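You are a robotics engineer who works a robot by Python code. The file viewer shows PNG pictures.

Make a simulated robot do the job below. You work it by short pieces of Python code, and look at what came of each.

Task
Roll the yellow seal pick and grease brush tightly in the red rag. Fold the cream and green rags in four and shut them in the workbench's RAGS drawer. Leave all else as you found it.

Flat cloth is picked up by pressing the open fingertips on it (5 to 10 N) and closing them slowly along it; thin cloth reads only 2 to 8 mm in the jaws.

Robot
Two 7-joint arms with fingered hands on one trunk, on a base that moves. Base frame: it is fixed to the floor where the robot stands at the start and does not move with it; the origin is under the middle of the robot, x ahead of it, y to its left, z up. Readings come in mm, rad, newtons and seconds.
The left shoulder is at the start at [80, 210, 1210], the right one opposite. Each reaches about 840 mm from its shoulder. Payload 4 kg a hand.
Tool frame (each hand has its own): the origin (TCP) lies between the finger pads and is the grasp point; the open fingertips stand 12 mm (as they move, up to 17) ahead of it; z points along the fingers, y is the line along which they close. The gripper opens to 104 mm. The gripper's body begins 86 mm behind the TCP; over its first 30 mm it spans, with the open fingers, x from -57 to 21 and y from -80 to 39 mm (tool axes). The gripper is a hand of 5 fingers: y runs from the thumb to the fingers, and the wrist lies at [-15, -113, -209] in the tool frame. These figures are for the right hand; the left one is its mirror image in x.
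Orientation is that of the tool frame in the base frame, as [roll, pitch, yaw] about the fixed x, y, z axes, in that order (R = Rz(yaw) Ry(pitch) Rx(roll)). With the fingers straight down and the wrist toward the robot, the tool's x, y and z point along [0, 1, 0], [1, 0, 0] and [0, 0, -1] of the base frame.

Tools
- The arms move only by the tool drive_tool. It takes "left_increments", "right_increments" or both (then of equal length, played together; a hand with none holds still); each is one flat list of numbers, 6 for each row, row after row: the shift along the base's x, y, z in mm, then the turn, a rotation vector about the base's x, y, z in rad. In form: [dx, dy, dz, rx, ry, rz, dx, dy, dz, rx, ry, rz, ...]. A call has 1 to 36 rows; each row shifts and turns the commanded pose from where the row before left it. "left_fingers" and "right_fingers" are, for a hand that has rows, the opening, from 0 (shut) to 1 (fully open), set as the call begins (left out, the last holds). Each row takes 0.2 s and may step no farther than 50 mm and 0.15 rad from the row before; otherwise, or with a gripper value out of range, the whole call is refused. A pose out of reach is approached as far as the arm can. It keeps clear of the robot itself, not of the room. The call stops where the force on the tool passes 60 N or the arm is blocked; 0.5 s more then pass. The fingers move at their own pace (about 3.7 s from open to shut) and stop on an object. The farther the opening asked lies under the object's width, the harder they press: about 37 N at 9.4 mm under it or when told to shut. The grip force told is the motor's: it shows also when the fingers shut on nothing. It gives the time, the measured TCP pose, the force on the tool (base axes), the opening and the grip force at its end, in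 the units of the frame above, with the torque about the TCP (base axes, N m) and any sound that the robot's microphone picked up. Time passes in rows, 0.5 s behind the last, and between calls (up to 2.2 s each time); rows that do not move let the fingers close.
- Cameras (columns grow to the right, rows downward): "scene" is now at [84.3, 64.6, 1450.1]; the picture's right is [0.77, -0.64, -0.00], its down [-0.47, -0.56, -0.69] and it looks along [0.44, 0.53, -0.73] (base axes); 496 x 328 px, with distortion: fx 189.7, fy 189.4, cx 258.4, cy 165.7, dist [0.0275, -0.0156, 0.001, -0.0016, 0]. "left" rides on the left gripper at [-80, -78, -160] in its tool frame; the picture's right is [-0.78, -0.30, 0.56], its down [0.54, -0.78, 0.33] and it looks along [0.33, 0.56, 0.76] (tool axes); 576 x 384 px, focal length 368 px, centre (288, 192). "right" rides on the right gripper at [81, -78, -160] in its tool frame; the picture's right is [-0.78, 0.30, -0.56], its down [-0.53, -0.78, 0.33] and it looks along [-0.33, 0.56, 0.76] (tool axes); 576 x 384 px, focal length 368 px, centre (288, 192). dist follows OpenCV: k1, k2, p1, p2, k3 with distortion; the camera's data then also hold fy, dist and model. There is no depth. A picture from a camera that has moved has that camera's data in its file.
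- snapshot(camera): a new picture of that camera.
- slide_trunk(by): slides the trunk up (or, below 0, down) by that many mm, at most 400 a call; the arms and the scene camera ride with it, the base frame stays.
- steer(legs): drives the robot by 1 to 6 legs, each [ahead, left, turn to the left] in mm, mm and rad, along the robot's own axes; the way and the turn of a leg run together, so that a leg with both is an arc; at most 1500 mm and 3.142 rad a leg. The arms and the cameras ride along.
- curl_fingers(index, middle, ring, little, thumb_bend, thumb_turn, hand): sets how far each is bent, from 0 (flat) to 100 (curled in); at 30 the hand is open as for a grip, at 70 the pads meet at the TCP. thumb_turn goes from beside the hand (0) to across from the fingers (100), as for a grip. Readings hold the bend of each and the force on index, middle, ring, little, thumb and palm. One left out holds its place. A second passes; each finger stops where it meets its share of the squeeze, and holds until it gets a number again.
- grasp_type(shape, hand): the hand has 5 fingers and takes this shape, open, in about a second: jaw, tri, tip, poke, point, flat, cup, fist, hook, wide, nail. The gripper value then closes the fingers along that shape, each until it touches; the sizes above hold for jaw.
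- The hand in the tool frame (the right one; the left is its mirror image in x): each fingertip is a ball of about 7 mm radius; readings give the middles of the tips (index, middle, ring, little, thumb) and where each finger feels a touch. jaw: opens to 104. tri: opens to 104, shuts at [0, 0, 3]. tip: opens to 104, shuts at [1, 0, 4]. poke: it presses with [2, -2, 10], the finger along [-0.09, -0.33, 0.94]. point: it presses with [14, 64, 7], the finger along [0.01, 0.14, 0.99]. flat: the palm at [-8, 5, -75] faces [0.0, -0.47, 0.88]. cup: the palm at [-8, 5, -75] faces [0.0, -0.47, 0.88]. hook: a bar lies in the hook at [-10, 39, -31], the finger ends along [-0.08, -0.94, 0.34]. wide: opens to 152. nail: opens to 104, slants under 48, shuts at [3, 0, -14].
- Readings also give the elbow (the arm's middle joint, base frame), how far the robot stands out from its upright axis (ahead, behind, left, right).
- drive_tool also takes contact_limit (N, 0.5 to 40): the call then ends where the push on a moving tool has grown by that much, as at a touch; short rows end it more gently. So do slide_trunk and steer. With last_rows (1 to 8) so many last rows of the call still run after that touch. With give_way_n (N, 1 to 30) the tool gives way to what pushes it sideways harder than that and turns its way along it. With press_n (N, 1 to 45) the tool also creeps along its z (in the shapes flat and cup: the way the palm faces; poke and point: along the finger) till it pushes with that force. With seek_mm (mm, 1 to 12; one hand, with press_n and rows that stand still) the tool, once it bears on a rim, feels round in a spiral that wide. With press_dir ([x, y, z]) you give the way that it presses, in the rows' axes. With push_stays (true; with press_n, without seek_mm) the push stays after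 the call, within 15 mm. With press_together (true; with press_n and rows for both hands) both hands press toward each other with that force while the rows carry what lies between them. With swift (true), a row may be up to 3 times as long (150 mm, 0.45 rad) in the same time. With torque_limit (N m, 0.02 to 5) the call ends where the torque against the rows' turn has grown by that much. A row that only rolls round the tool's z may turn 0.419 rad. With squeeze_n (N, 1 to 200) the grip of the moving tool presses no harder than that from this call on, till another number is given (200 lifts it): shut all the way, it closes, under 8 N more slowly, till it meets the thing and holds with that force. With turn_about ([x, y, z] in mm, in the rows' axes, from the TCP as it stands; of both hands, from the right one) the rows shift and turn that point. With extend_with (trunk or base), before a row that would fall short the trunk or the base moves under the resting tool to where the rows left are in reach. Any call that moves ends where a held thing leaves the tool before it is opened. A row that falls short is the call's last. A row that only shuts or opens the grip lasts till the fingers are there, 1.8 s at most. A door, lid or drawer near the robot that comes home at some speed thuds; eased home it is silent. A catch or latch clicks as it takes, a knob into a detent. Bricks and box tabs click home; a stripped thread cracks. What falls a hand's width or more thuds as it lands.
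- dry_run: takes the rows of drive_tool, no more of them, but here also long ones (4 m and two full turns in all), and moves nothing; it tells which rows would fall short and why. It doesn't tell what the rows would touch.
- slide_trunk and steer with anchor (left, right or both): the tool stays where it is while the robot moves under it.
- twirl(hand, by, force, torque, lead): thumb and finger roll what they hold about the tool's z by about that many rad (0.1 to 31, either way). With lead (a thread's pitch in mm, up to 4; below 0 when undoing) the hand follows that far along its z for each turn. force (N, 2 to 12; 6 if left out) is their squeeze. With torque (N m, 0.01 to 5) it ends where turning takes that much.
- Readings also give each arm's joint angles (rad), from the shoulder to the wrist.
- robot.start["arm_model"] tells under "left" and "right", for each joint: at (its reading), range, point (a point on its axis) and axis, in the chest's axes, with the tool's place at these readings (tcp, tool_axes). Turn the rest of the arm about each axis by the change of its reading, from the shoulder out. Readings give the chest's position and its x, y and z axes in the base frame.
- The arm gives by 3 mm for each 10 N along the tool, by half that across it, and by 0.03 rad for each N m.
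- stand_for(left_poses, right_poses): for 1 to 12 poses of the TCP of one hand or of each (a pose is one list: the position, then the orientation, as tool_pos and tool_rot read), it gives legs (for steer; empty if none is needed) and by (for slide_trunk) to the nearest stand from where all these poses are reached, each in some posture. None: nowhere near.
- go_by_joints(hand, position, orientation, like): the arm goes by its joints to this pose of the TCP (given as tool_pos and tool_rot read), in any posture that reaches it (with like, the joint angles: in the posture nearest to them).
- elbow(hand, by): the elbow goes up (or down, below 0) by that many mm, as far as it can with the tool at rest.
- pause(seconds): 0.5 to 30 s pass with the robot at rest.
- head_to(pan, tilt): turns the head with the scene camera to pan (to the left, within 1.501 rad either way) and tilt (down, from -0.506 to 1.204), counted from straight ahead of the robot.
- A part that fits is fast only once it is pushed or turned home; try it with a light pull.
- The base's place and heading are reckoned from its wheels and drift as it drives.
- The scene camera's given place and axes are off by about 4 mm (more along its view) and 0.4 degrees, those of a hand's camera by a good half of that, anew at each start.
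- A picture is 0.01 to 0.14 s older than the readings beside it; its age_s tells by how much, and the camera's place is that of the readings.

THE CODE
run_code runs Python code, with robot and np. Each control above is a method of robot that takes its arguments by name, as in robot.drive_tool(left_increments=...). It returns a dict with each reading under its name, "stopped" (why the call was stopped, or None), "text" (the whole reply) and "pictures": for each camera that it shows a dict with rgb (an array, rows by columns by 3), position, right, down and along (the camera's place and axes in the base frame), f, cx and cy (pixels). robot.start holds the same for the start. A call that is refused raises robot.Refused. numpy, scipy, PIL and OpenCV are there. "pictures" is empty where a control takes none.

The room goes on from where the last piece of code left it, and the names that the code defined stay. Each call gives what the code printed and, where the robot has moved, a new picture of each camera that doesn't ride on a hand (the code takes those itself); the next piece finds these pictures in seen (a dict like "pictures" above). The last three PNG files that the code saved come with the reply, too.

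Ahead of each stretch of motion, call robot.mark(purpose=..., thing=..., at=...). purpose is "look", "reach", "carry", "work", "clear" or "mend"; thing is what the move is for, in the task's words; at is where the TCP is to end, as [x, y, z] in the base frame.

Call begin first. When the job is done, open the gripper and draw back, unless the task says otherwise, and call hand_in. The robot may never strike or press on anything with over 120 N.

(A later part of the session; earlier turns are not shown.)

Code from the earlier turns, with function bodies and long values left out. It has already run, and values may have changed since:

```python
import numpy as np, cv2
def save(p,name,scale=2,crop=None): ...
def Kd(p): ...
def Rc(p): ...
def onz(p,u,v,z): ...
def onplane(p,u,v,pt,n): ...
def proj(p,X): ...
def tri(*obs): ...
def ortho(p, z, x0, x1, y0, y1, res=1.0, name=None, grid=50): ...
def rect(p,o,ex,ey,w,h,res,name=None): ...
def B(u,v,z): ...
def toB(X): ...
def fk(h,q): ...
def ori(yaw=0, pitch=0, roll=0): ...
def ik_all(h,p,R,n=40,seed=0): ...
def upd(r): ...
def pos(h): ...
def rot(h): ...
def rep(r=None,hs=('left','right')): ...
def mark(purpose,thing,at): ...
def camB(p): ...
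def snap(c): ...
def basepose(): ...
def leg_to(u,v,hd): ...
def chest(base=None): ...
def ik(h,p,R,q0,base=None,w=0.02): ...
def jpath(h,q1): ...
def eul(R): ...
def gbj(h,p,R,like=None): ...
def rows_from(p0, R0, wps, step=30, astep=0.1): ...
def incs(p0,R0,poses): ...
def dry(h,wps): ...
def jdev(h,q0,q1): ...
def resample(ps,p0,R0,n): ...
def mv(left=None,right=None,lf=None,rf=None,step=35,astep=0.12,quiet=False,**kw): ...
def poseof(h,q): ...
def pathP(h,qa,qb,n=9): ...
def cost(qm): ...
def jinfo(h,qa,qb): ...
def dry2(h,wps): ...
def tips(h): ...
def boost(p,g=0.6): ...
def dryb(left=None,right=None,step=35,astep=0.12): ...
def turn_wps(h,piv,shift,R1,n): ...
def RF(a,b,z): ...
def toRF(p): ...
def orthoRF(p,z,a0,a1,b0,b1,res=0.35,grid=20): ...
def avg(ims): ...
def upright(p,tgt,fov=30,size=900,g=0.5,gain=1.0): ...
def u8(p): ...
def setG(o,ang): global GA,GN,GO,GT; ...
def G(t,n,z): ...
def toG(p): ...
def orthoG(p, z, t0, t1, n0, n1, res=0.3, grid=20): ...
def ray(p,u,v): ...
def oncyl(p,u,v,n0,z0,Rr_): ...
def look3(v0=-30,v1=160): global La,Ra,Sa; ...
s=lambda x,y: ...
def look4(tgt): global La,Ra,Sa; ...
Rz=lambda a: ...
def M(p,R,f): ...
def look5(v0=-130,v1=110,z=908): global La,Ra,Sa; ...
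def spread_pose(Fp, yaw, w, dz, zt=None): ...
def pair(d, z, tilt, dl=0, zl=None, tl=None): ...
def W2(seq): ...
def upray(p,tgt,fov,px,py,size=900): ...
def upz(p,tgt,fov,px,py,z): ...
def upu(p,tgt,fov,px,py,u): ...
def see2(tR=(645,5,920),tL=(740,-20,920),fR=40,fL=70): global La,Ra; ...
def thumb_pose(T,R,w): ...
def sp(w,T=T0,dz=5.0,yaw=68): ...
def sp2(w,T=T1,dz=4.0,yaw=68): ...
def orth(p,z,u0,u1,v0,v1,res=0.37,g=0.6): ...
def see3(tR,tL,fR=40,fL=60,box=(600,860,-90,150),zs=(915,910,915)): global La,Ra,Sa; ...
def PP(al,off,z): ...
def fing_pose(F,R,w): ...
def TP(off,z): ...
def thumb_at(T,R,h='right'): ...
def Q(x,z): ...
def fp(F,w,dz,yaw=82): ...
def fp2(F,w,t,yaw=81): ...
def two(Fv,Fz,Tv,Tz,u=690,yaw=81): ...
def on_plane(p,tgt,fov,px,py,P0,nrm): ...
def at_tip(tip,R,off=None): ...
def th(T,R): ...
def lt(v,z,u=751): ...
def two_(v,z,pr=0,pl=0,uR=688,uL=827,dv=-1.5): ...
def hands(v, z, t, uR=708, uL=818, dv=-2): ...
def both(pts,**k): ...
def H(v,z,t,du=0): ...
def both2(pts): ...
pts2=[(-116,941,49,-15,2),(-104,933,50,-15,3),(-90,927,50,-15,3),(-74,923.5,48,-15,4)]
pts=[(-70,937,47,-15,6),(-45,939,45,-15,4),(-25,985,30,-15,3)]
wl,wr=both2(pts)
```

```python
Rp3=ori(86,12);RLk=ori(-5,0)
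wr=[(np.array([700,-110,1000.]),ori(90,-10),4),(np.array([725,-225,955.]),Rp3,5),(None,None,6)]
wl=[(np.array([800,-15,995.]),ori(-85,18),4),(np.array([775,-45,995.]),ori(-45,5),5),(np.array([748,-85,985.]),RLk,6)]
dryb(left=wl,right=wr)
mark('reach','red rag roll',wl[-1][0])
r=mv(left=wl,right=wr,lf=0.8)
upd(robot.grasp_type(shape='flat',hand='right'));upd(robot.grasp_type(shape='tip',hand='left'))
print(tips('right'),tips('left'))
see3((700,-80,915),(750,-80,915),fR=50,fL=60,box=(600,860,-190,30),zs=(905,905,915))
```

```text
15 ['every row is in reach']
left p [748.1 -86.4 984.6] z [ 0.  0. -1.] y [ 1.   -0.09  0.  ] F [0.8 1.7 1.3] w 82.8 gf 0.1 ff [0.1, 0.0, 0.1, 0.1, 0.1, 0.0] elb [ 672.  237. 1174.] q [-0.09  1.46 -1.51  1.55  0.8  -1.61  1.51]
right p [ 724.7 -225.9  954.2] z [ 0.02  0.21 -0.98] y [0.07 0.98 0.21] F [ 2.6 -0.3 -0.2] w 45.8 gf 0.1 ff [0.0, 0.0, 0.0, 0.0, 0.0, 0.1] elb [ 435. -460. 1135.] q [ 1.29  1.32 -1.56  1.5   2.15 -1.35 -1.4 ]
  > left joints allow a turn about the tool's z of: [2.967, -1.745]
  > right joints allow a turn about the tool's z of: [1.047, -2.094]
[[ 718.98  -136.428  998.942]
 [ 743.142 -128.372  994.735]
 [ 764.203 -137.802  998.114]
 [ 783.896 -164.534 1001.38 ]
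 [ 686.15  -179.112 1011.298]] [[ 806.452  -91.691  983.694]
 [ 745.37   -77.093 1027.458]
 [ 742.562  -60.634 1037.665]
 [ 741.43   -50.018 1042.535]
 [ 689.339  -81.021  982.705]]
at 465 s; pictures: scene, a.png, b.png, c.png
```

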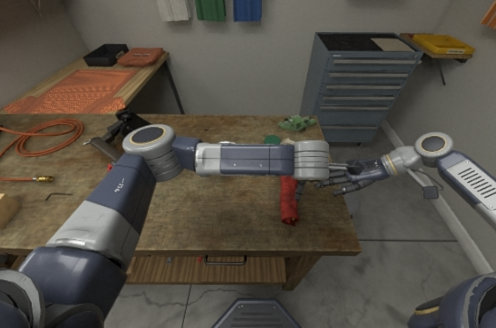

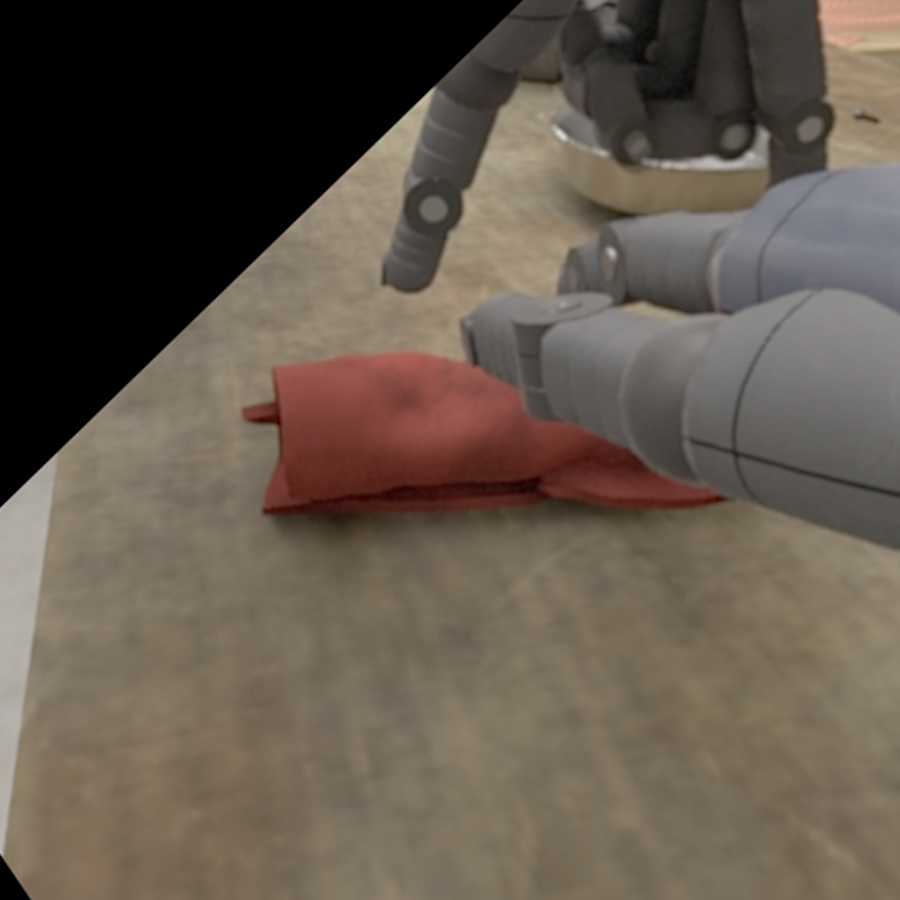

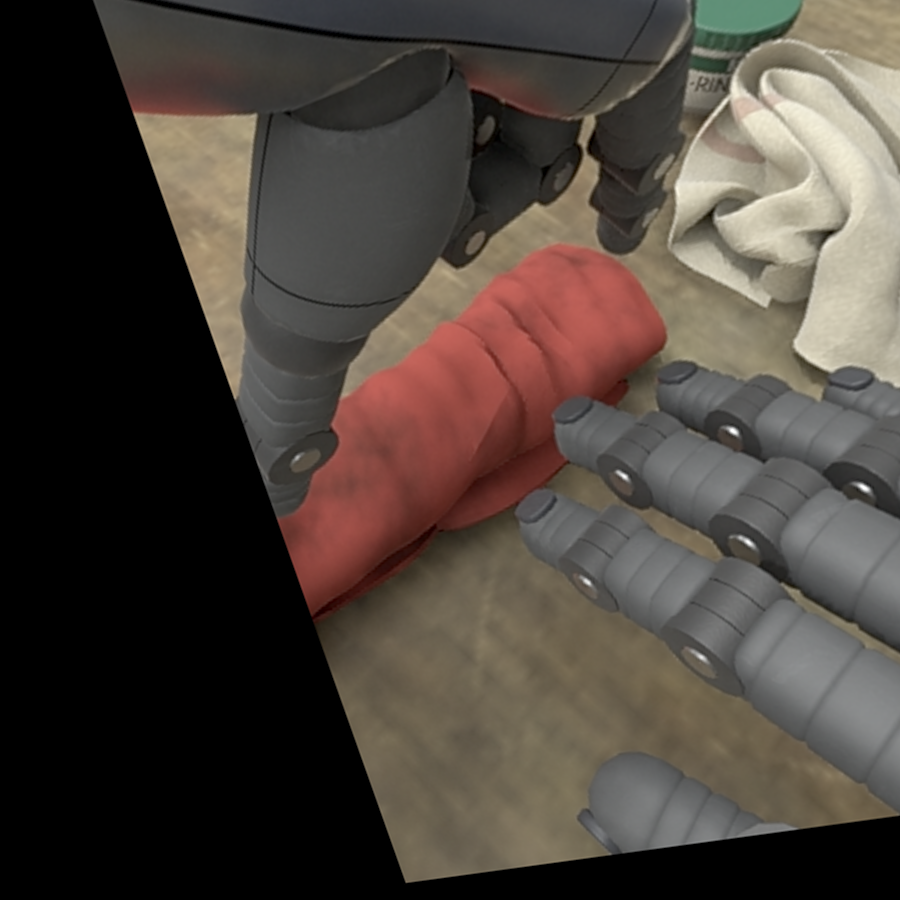

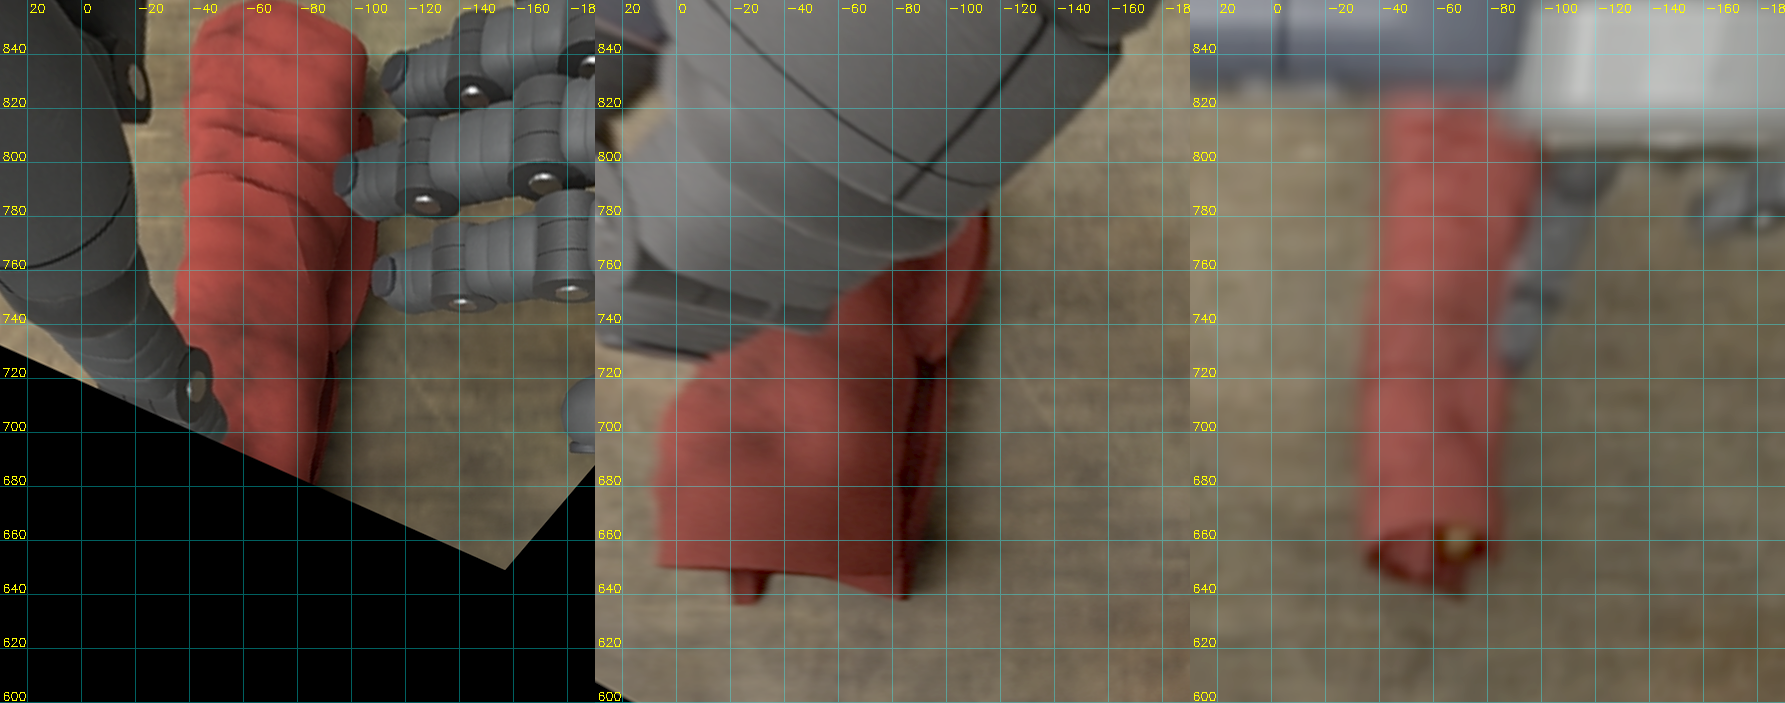

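```python
RLk=ori(-6,0)
def lt(v,z,u=752): return np.array([u,v,z+1.5])
wl=[(lt(-106,950),RLk,2),(lt(-106,917),RLk,5),(None,None,1)]
wr=[(at_tip([768,-108,935],Rp3),Rp3,3),(at_tip([768,-104,915],Rp3),Rp3,2),(at_tip([768,-103.5,908],Rp3),Rp3,2),(None,None,1)]
dryb(left=wl,right=wr)
mark('reach','red rag roll',wl[1][0])
r=mv(left=wl,right=wr,contact_limit=9)
print(tips('left')[[0,4]],tips('right')[:3])
see3((700,-90,915),(760,-95,915),fR=45,fL=55,box=(600,860,-190,30),zs=(905,905,915))
```

```text
8 ['every row is in reach']
left p [ 751.8 -105.7  918.2] z [-0. -0. -1.] y [ 1.  -0.1 -0. ] F [0.1 1.1 0.3] w 97.6 gf 0.1 ff [0.1, 0.0, 0.0, 0.0, 0.0, 0.1] elb [ 665.  221. 1141.] q [-0.15  1.33 -1.6   1.44  0.69 -1.48  1.55]
right p [ 750.2 -201.7  867.2] z [ 0.02  0.21 -0.98] y [0.07 0.97 0.21] F [1.4 0.4 2.4] w 96.0 gf 0.0 ff [0.1, 0.0, 0.1, 0.0, 0.1, 0.1] elb [ 464. -436. 1090.] q [ 1.17  1.15 -1.64  1.33  2.05 -1.25 -1.52]
  > left joints allow a turn about the tool's z of: [2.793, -1.745]
  > right joints allow a turn about the tool's z of: [0.873, -1.92]
[[ 809.981 -111.45   916.676]
 [ 692.942  -99.969  915.924]] [[ 744.688 -111.914  912.488]
 [ 769.334 -102.68   909.92 ]
 [ 789.911 -113.283  911.67 ]]
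at 473 s; pictures: scene, a.png, b.png, c.png
```

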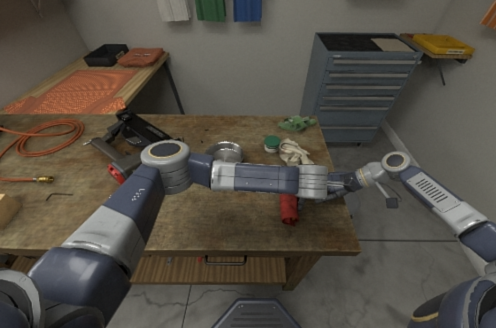

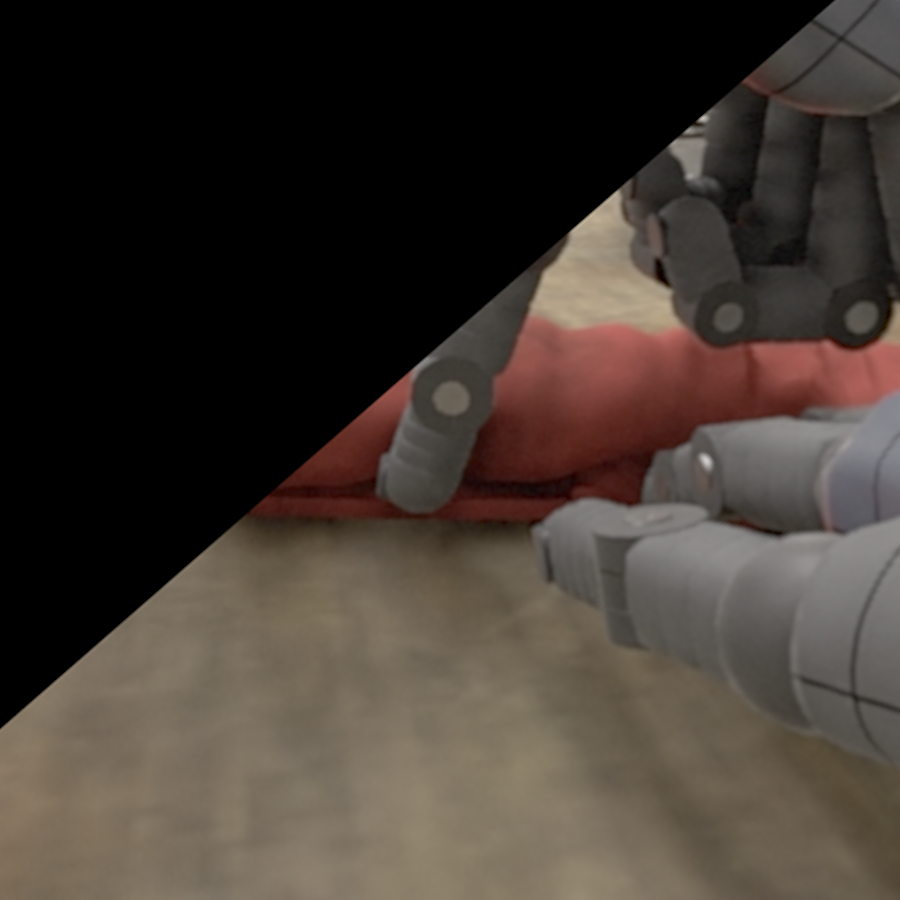

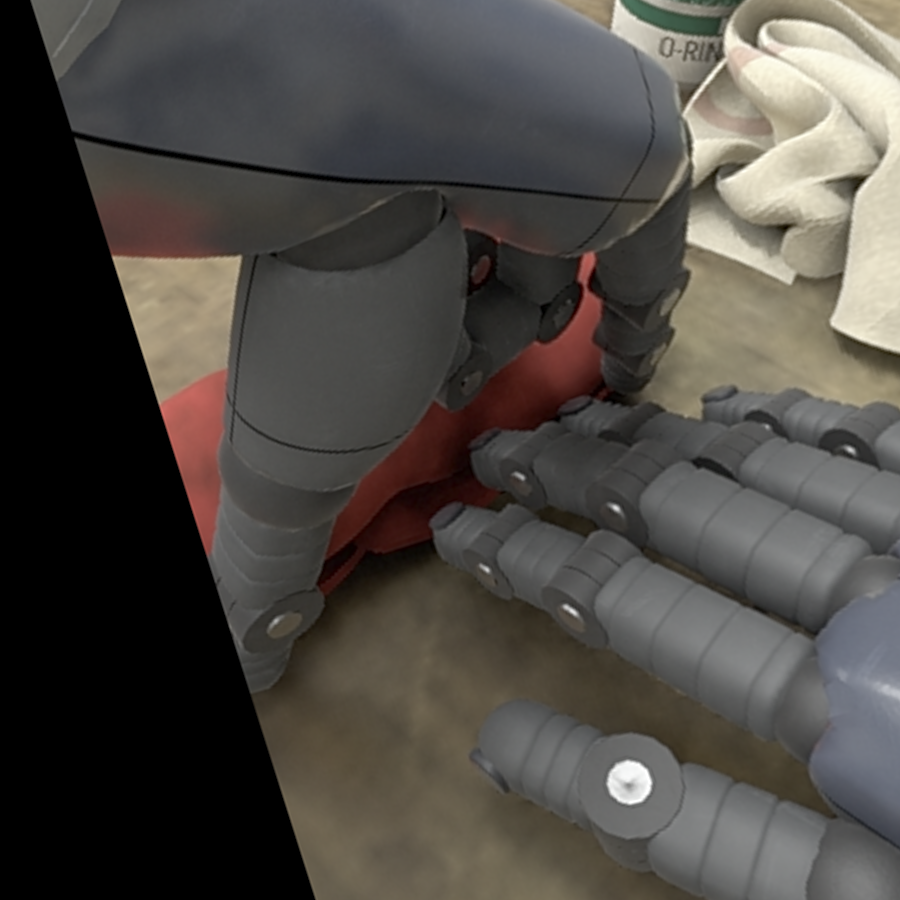

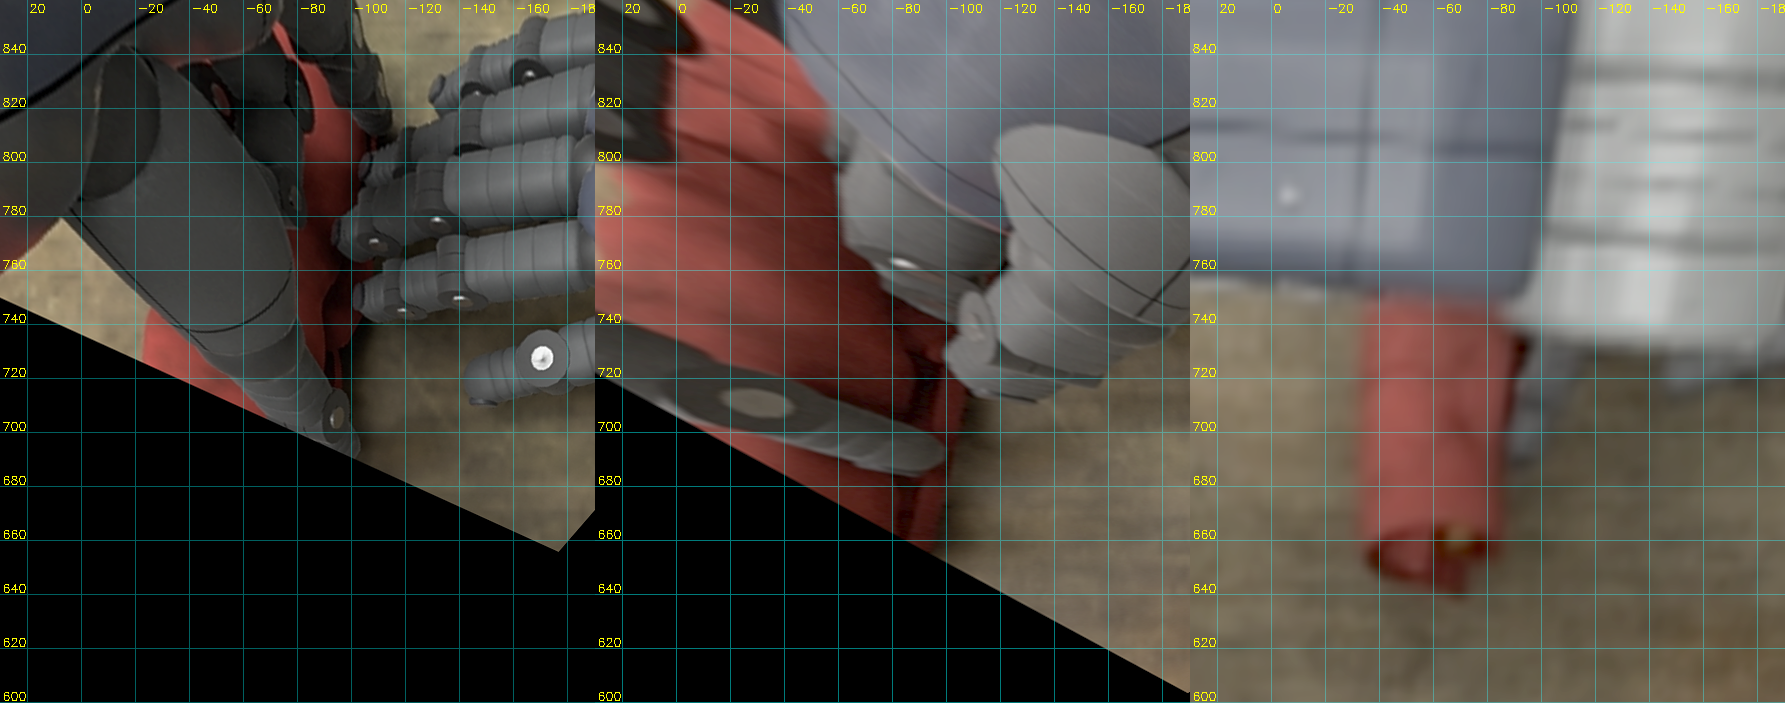

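```python
mark('work','red rag roll',lt(-77,915))
r=mv(left=[(lt(-77,914.5,754),RLk,8),(None,None,1)],right=[(pos('right')+[0,0,-1.5],None,1),(None,None,8)],contact_limit=9)
print(tips('left')[[0,4]],tips('right')[:3])
see3((700,-70,915),(760,-75,915),fR=45,fL=55,box=(600,860,-170,50),zs=(905,905,915))
```

```text
left p [753.8 -77.7 915.9] z [-0. -0. -1.] y [ 0.99 -0.11 -0.  ] F [-0.4  1.4  1.1] w 102.8 gf 0.1 ff [0.1, 0.0, 0.0, 0.1, 0.0, 0.0] elb [ 665.  250. 1140.] q [-0.05  1.33 -1.63  1.53  0.68 -1.47  1.54]
right p [ 750.1 -201.6  866.7] z [ 0.02  0.22 -0.98] y [0.07 0.97 0.22] F [1.4 1.6 3.9] w 96.0 gf 0.1 ff [0.0, 0.0, 0.0, 0.0, 0.0, 0.0] elb [ 464. -436. 1089.] q [ 1.17  1.15 -1.64  1.32  2.05 -1.25 -1.52]
  > left joints allow a turn about the tool's z of: [2.967, -1.92]
  > right joints allow a turn about the tool's z of: [0.873, -1.92]
[[811.173 -84.268 912.377]
 [695.097 -71.287 913.624]] [[ 744.626 -112.049  912.332]
 [ 768.218 -103.729  908.69 ]
 [ 789.848 -113.459  911.567]]
at 475 s; pictures: scene, a.png, b.png, c.png
```

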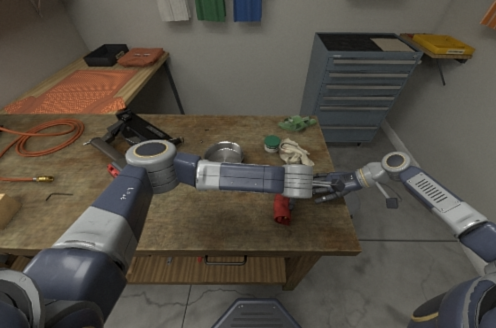

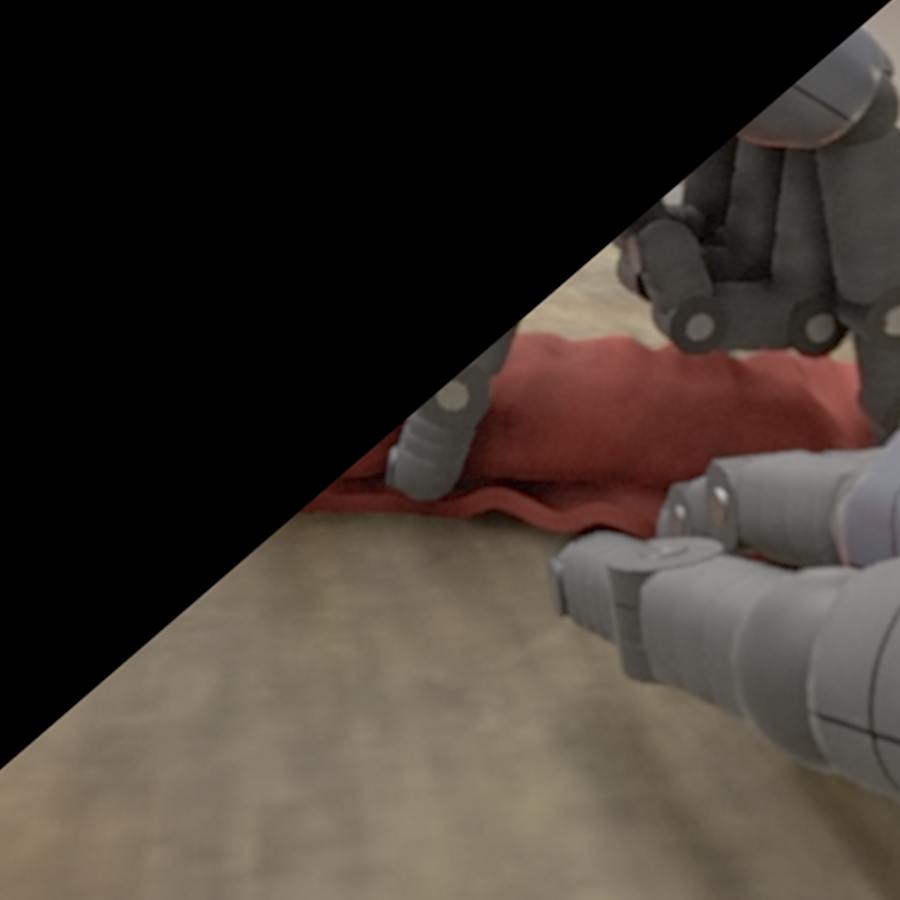

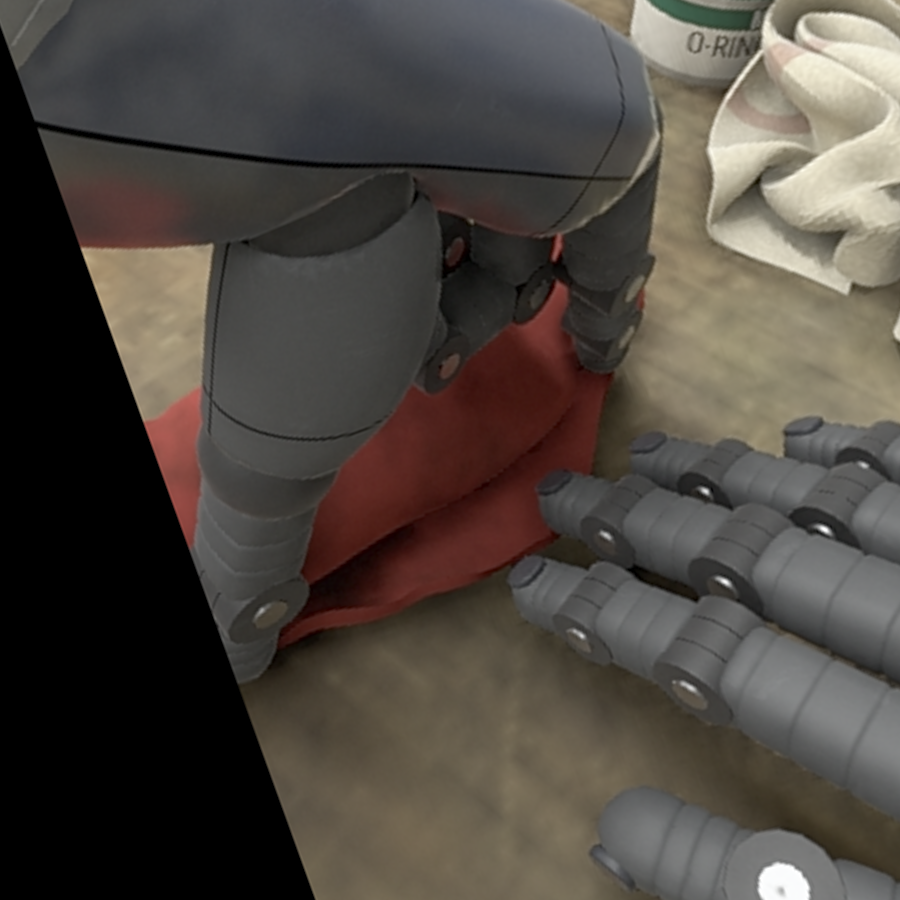

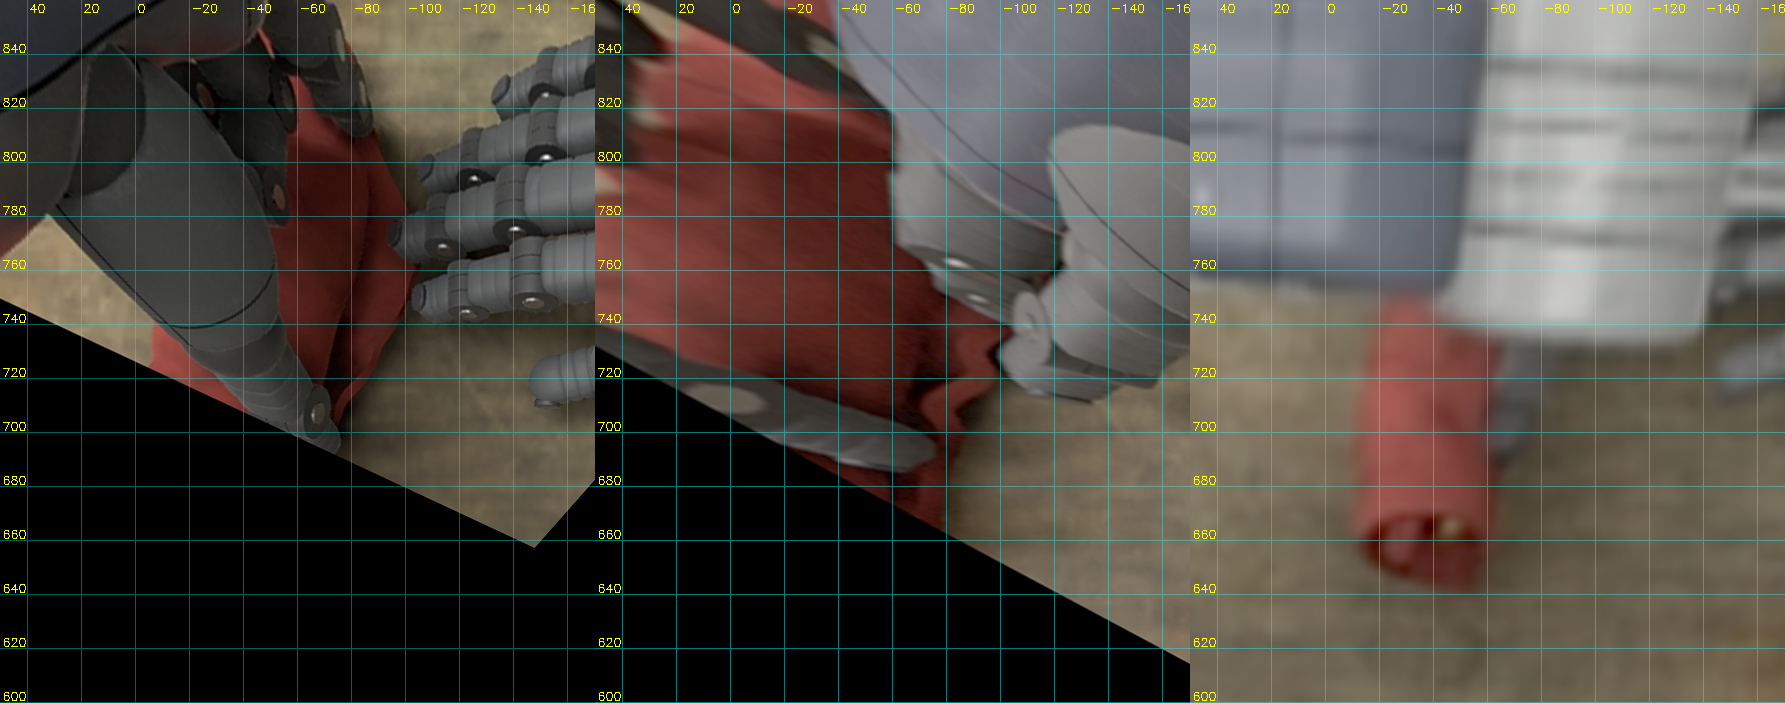

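```python
mark('work','red rag roll',lt(-74,909))
r=mv(left=[(lt(-73,914,754),RLk,2),(lt(-73.5,907,754),RLk,3),(None,None,1)],contact_limit=8)
print(tips('left')[[0,4]])
Rp4=ori(84,12)
w=[(at_tip([766,-104,921],Rp3),Rp3,2),(at_tip([750,-92,920],Rp4),Rp4,3),(at_tip([751,-56,917.5],Rp4),Rp4,8),(None,None,1)]
mark('work','red rag roll',w[2][0])
r=mv(right=w)
print(tips('left')[[0,4]],tips('right')[:3]);rep(hs=['left'])
see3((700,-55,915),(760,-60,915),fR=45,fL=55,box=(600,860,-150,70),zs=(905,905,915))
```

```text
left p [754.5 -73.4 910.9] z [-0.01 -0.   -1.  ] y [ 1.   -0.1  -0.01] F [1.3 0.2 5.1] w 98.8 gf 0.0 ff [0.0, 0.0, 0.0, 0.0, 0.0, 0.0] elb [ 665.  254. 1137.] q [-0.04  1.32 -1.63  1.53  0.68 -1.46  1.54]
  > left joints allow a turn about the tool's z of: [2.967, -1.92]
[[815.767 -79.051 908.955]
 [693.202 -67.618 910.245]]
right p [ 728.8 -154.1  875.5] z [ 0.02  0.2  -0.98] y [0.1  0.97 0.2 ] F [ 0.2 -1.6  0.9] w 96.0 gf 0.0 ff [0.0, 0.0, 0.0, 0.0, 0.0, 0.0] elb [ 458. -438. 1090.] q [ 1.19  1.15 -1.7   1.52  1.98 -1.12 -1.33]
  > right joints allow a turn about the tool's z of: [0.698, -2.269]
[[803.432 -77.318 907.178]
 [698.505 -67.34  910.222]] [[726.039 -63.681 919.62 ]
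 [749.591 -55.092 914.58 ]
 [771.2   -66.283 918.458]]
left p [754.9 -73.4 911.6] z [-0. -0. -1.] y [ 1.  -0.1 -0. ] F [-1.7  1.7  7.4] w 85.2 gf 0.2 ff [0.1, 0.1, 0.0, 0.0, 0.0, 0.1] elb [ 665.  254. 1137.] q [-0.04  1.32 -1.63  1.53  0.67 -1.46  1.54]
at 481 s; pictures: scene, a.png, b.png, c.png
```

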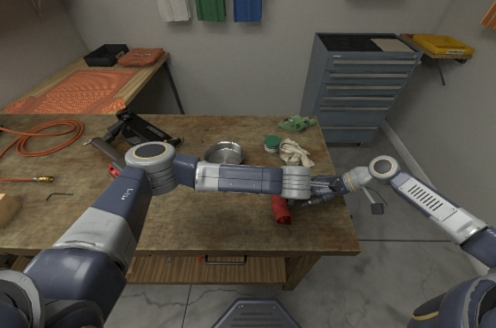

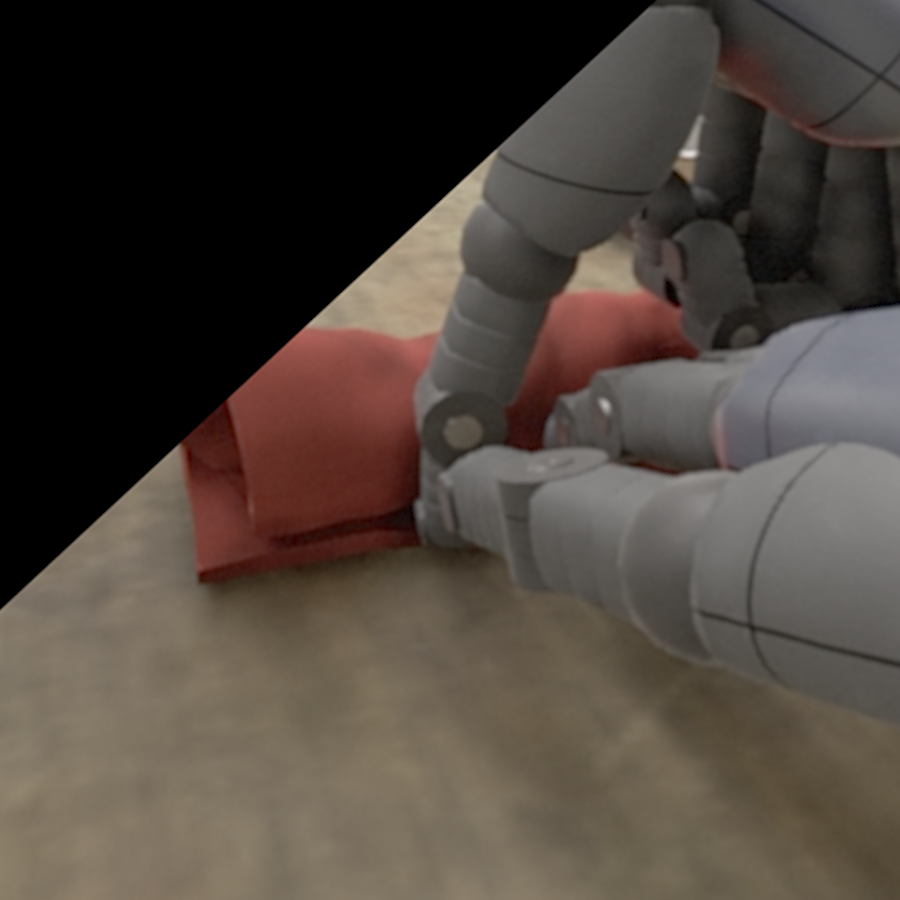

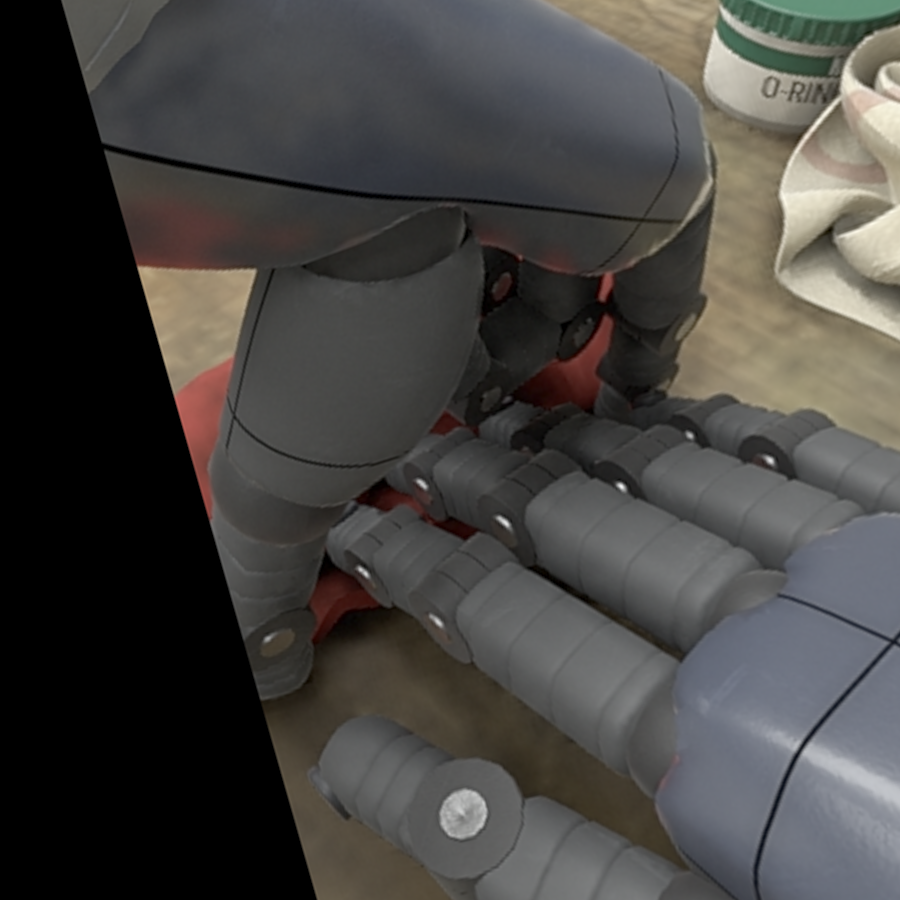

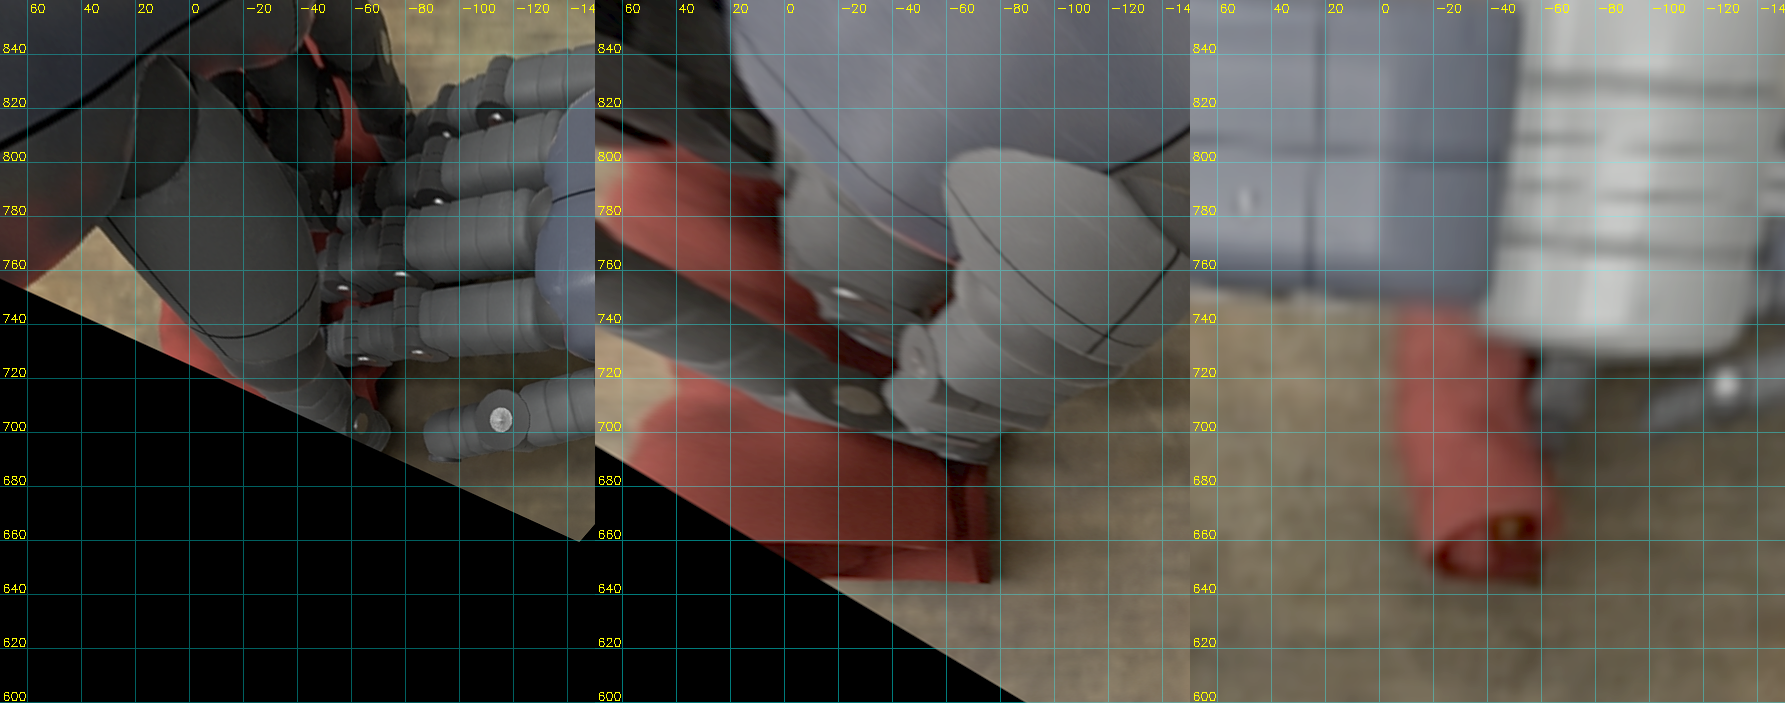

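```python
w=[(at_tip([751,-58,910],Rp4),Rp4,2),(at_tip([750,-86,909],Rp4),Rp4,6),(None,None,1)]
mark('mend','red rag roll',w[1][0])
r=mv(right=w,contact_limit=10)
print(tips('left')[[0,4]],tips('right')[:3]);rep(hs=['left'])
see3((700,-55,915),(760,-60,915),fR=45,fL=55,box=(600,860,-150,70),zs=(905,905,915))
```

```text
right p [ 728.5 -183.1  868.2] z [ 0.02  0.21 -0.98] y [0.1  0.97 0.21] F [0.1 2.  1.9] w 96.0 gf 0.1 ff [0.0, 0.0, 0.0, 0.0, 0.0, 0.1] elb [ 445. -441. 1087.] q [ 1.24  1.14 -1.69  1.47  2.01 -1.17 -1.43]
  > right joints allow a turn about the tool's z of: [0.873, -2.094]
[[805.317 -78.798 906.217]
 [698.525 -69.516 910.216]] [[725.5   -93.113 913.208]
 [748.779 -85.759 910.549]
 [770.665 -95.795 912.43 ]]
left p [755.  -72.9 910.8] z [-0.01  0.   -1.  ] y [ 0.99 -0.1  -0.01] F [0.  2.4 7.2] w 86.6 gf 0.0 ff [1.0, 0.1, 0.0, 0.1, 0.0, 0.0] elb [ 665.  254. 1137.] q [-0.04  1.32 -1.63  1.53  0.68 -1.46  1.54]
at 484 s; pictures: scene, a.png, b.png, c.png
```

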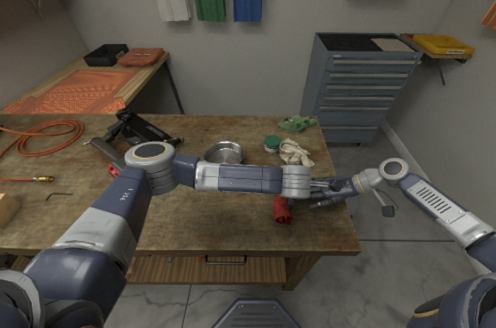

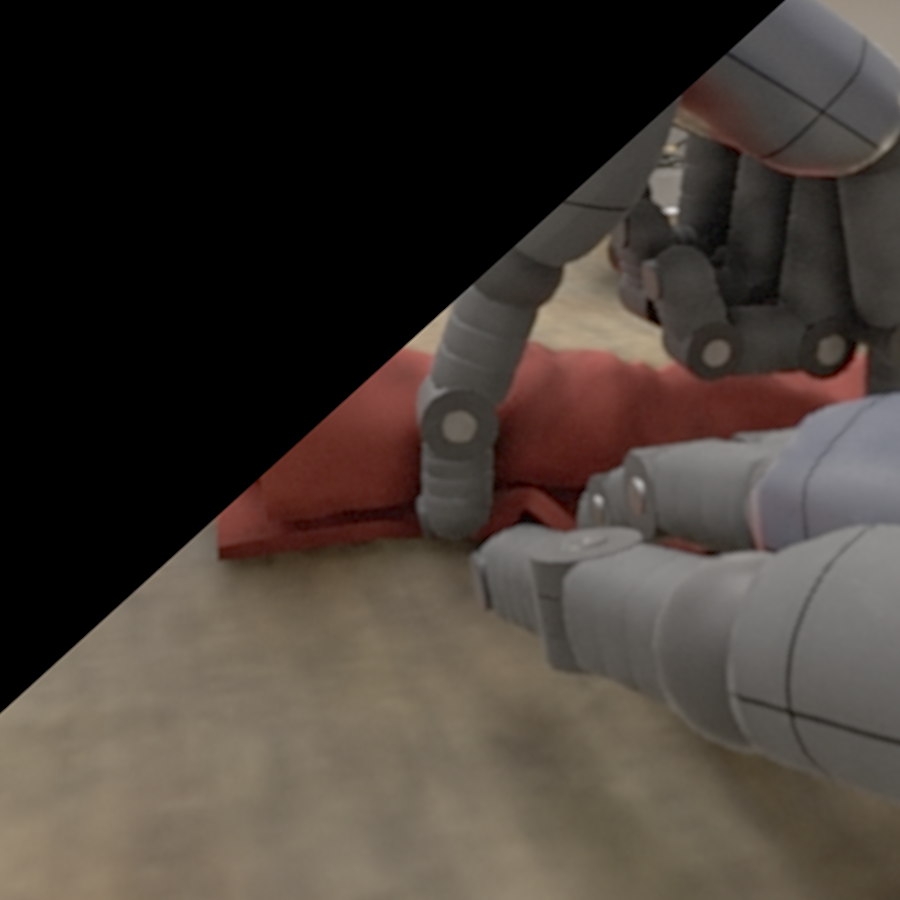

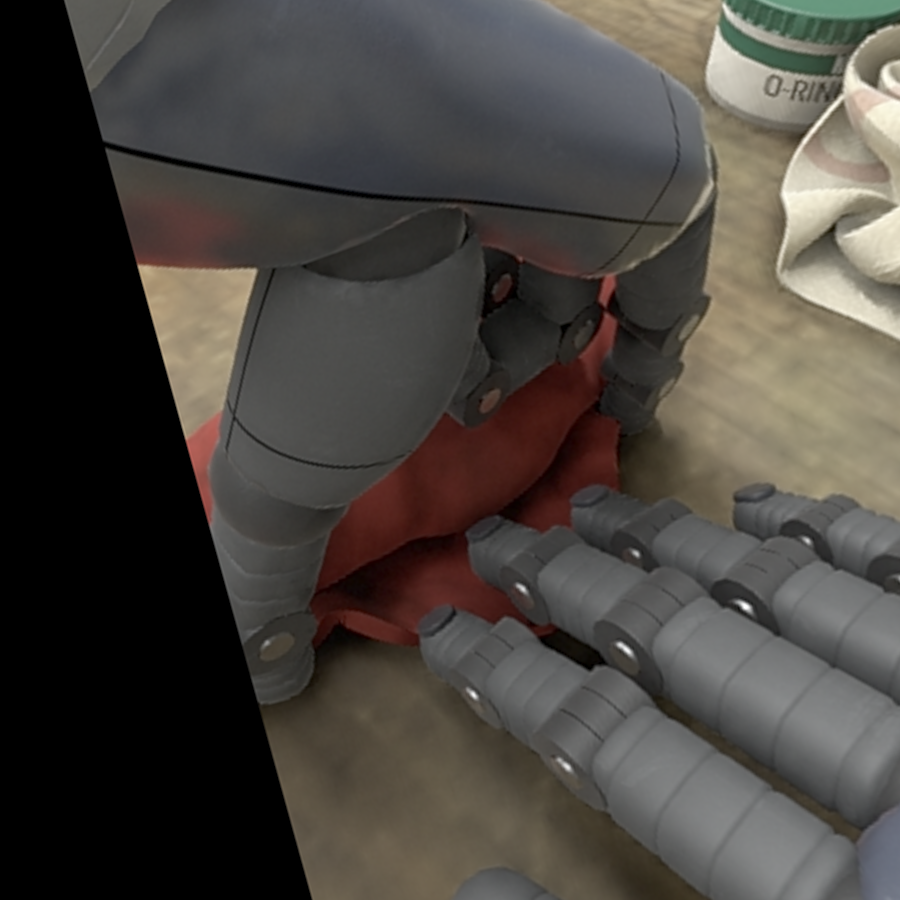

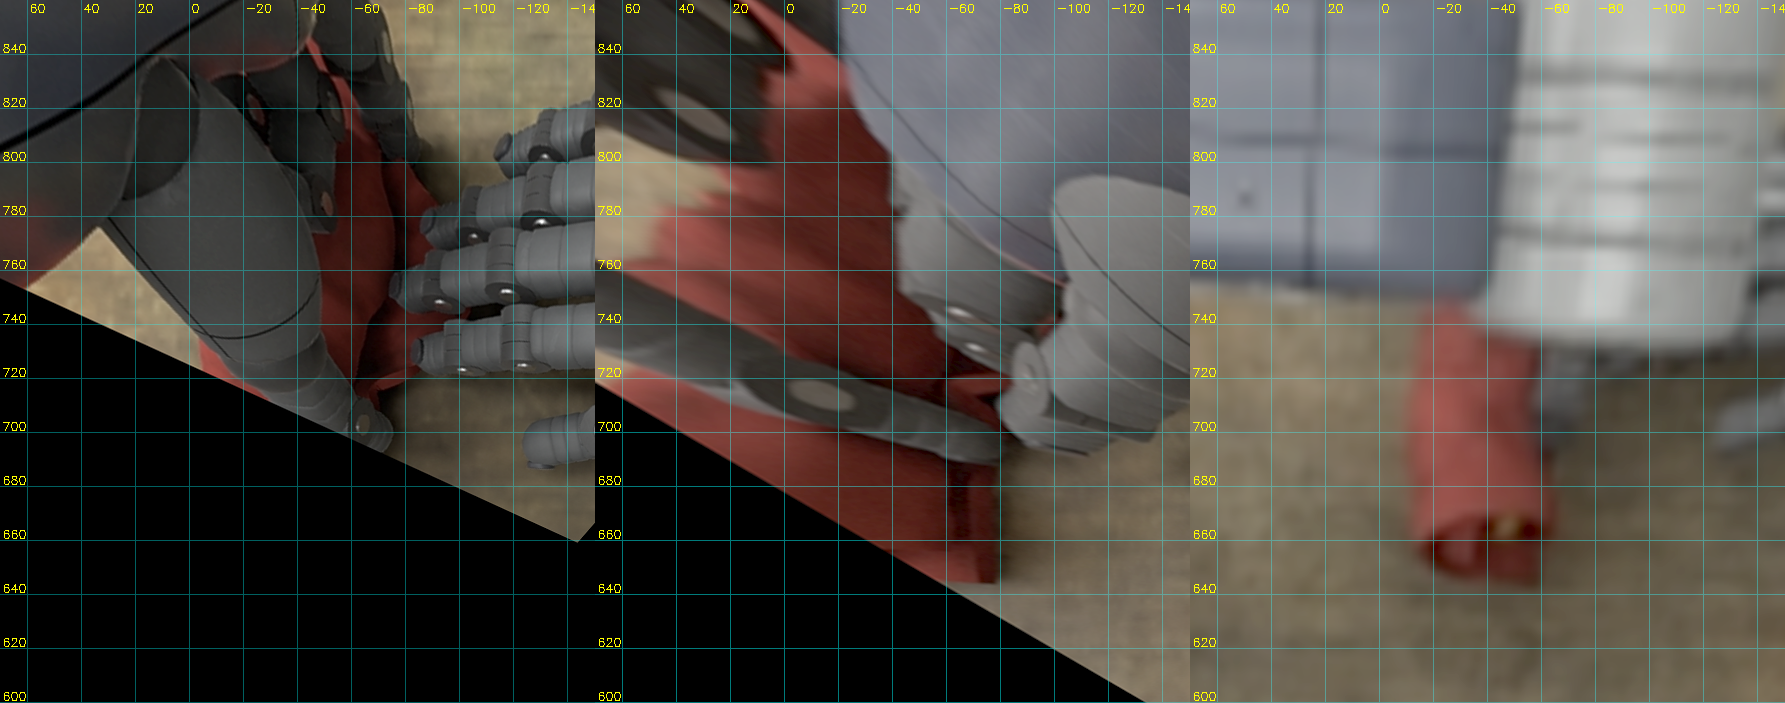

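```python
pL=pos('left')
mark('clear','red rag roll',(755,-78,950))
r=mv(left=[(pL+[0,-4,8],RLk,2),(pL+[0,-8,45],RLk,3)],quiet=True)
if r['stopped']: print(r['stopped'])
mark('reach','red rag roll',(800,-48,975))
wl=[(np.array([775,-65,985.]),ori(-45,8),6),(np.array([800,-40,985.]),ori(-95,20),7)]
wr=[(at_tip([750,-90,930],Rp4),Rp4,3),(np.array([715,-190,915.]),ori(85,8),4),(np.array([700,-150,955.]),ori(85,0),6)]
dryb(left=wl,right=wr)
r=mv(left=wl,right=wr)
upd(robot.grasp_type(shape='jaw',hand='left'));upd(robot.grasp_type(shape='jaw',hand='right'))
see3((700,-55,915),(760,-60,915),fR=55,fL=65,box=(600,860,-150,70),zs=(912,912,915))
```

```text
13 ['every row is in reach']
left p [800.4 -38.5 985.1] z [-0.04 -0.34 -0.94] y [-0.08 -0.94  0.34] F [-0.3  1.3  1.1] w 91.0 gf 0.1 ff [0.0, 0.0, 0.0, 0.0, 0.0, 0.0] elb [ 630.  360. 1105.] q [ 0.35  1.23 -1.31  1.2   1.98 -1.08 -1.06]
right p [ 700.1 -150.2  954.8] z [-0. -0. -1.] y [ 0.09  1.   -0.  ] F [-0.1  0.6 -0.3] w 96.0 gf 0.0 ff [0.0, 0.0, 0.1, 0.0, 0.1, 0.1] elb [ 472. -457. 1171.] q [ 1.17  1.44 -1.63  1.8   1.94 -1.14 -0.97]
  > left joints allow a turn about the tool's z of: [1.571, -0.698]
  > right joints allow a turn about the tool's z of: [3.142, -2.618]
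at 492 s; pictures: scene, a.png, b.png, c.png
```

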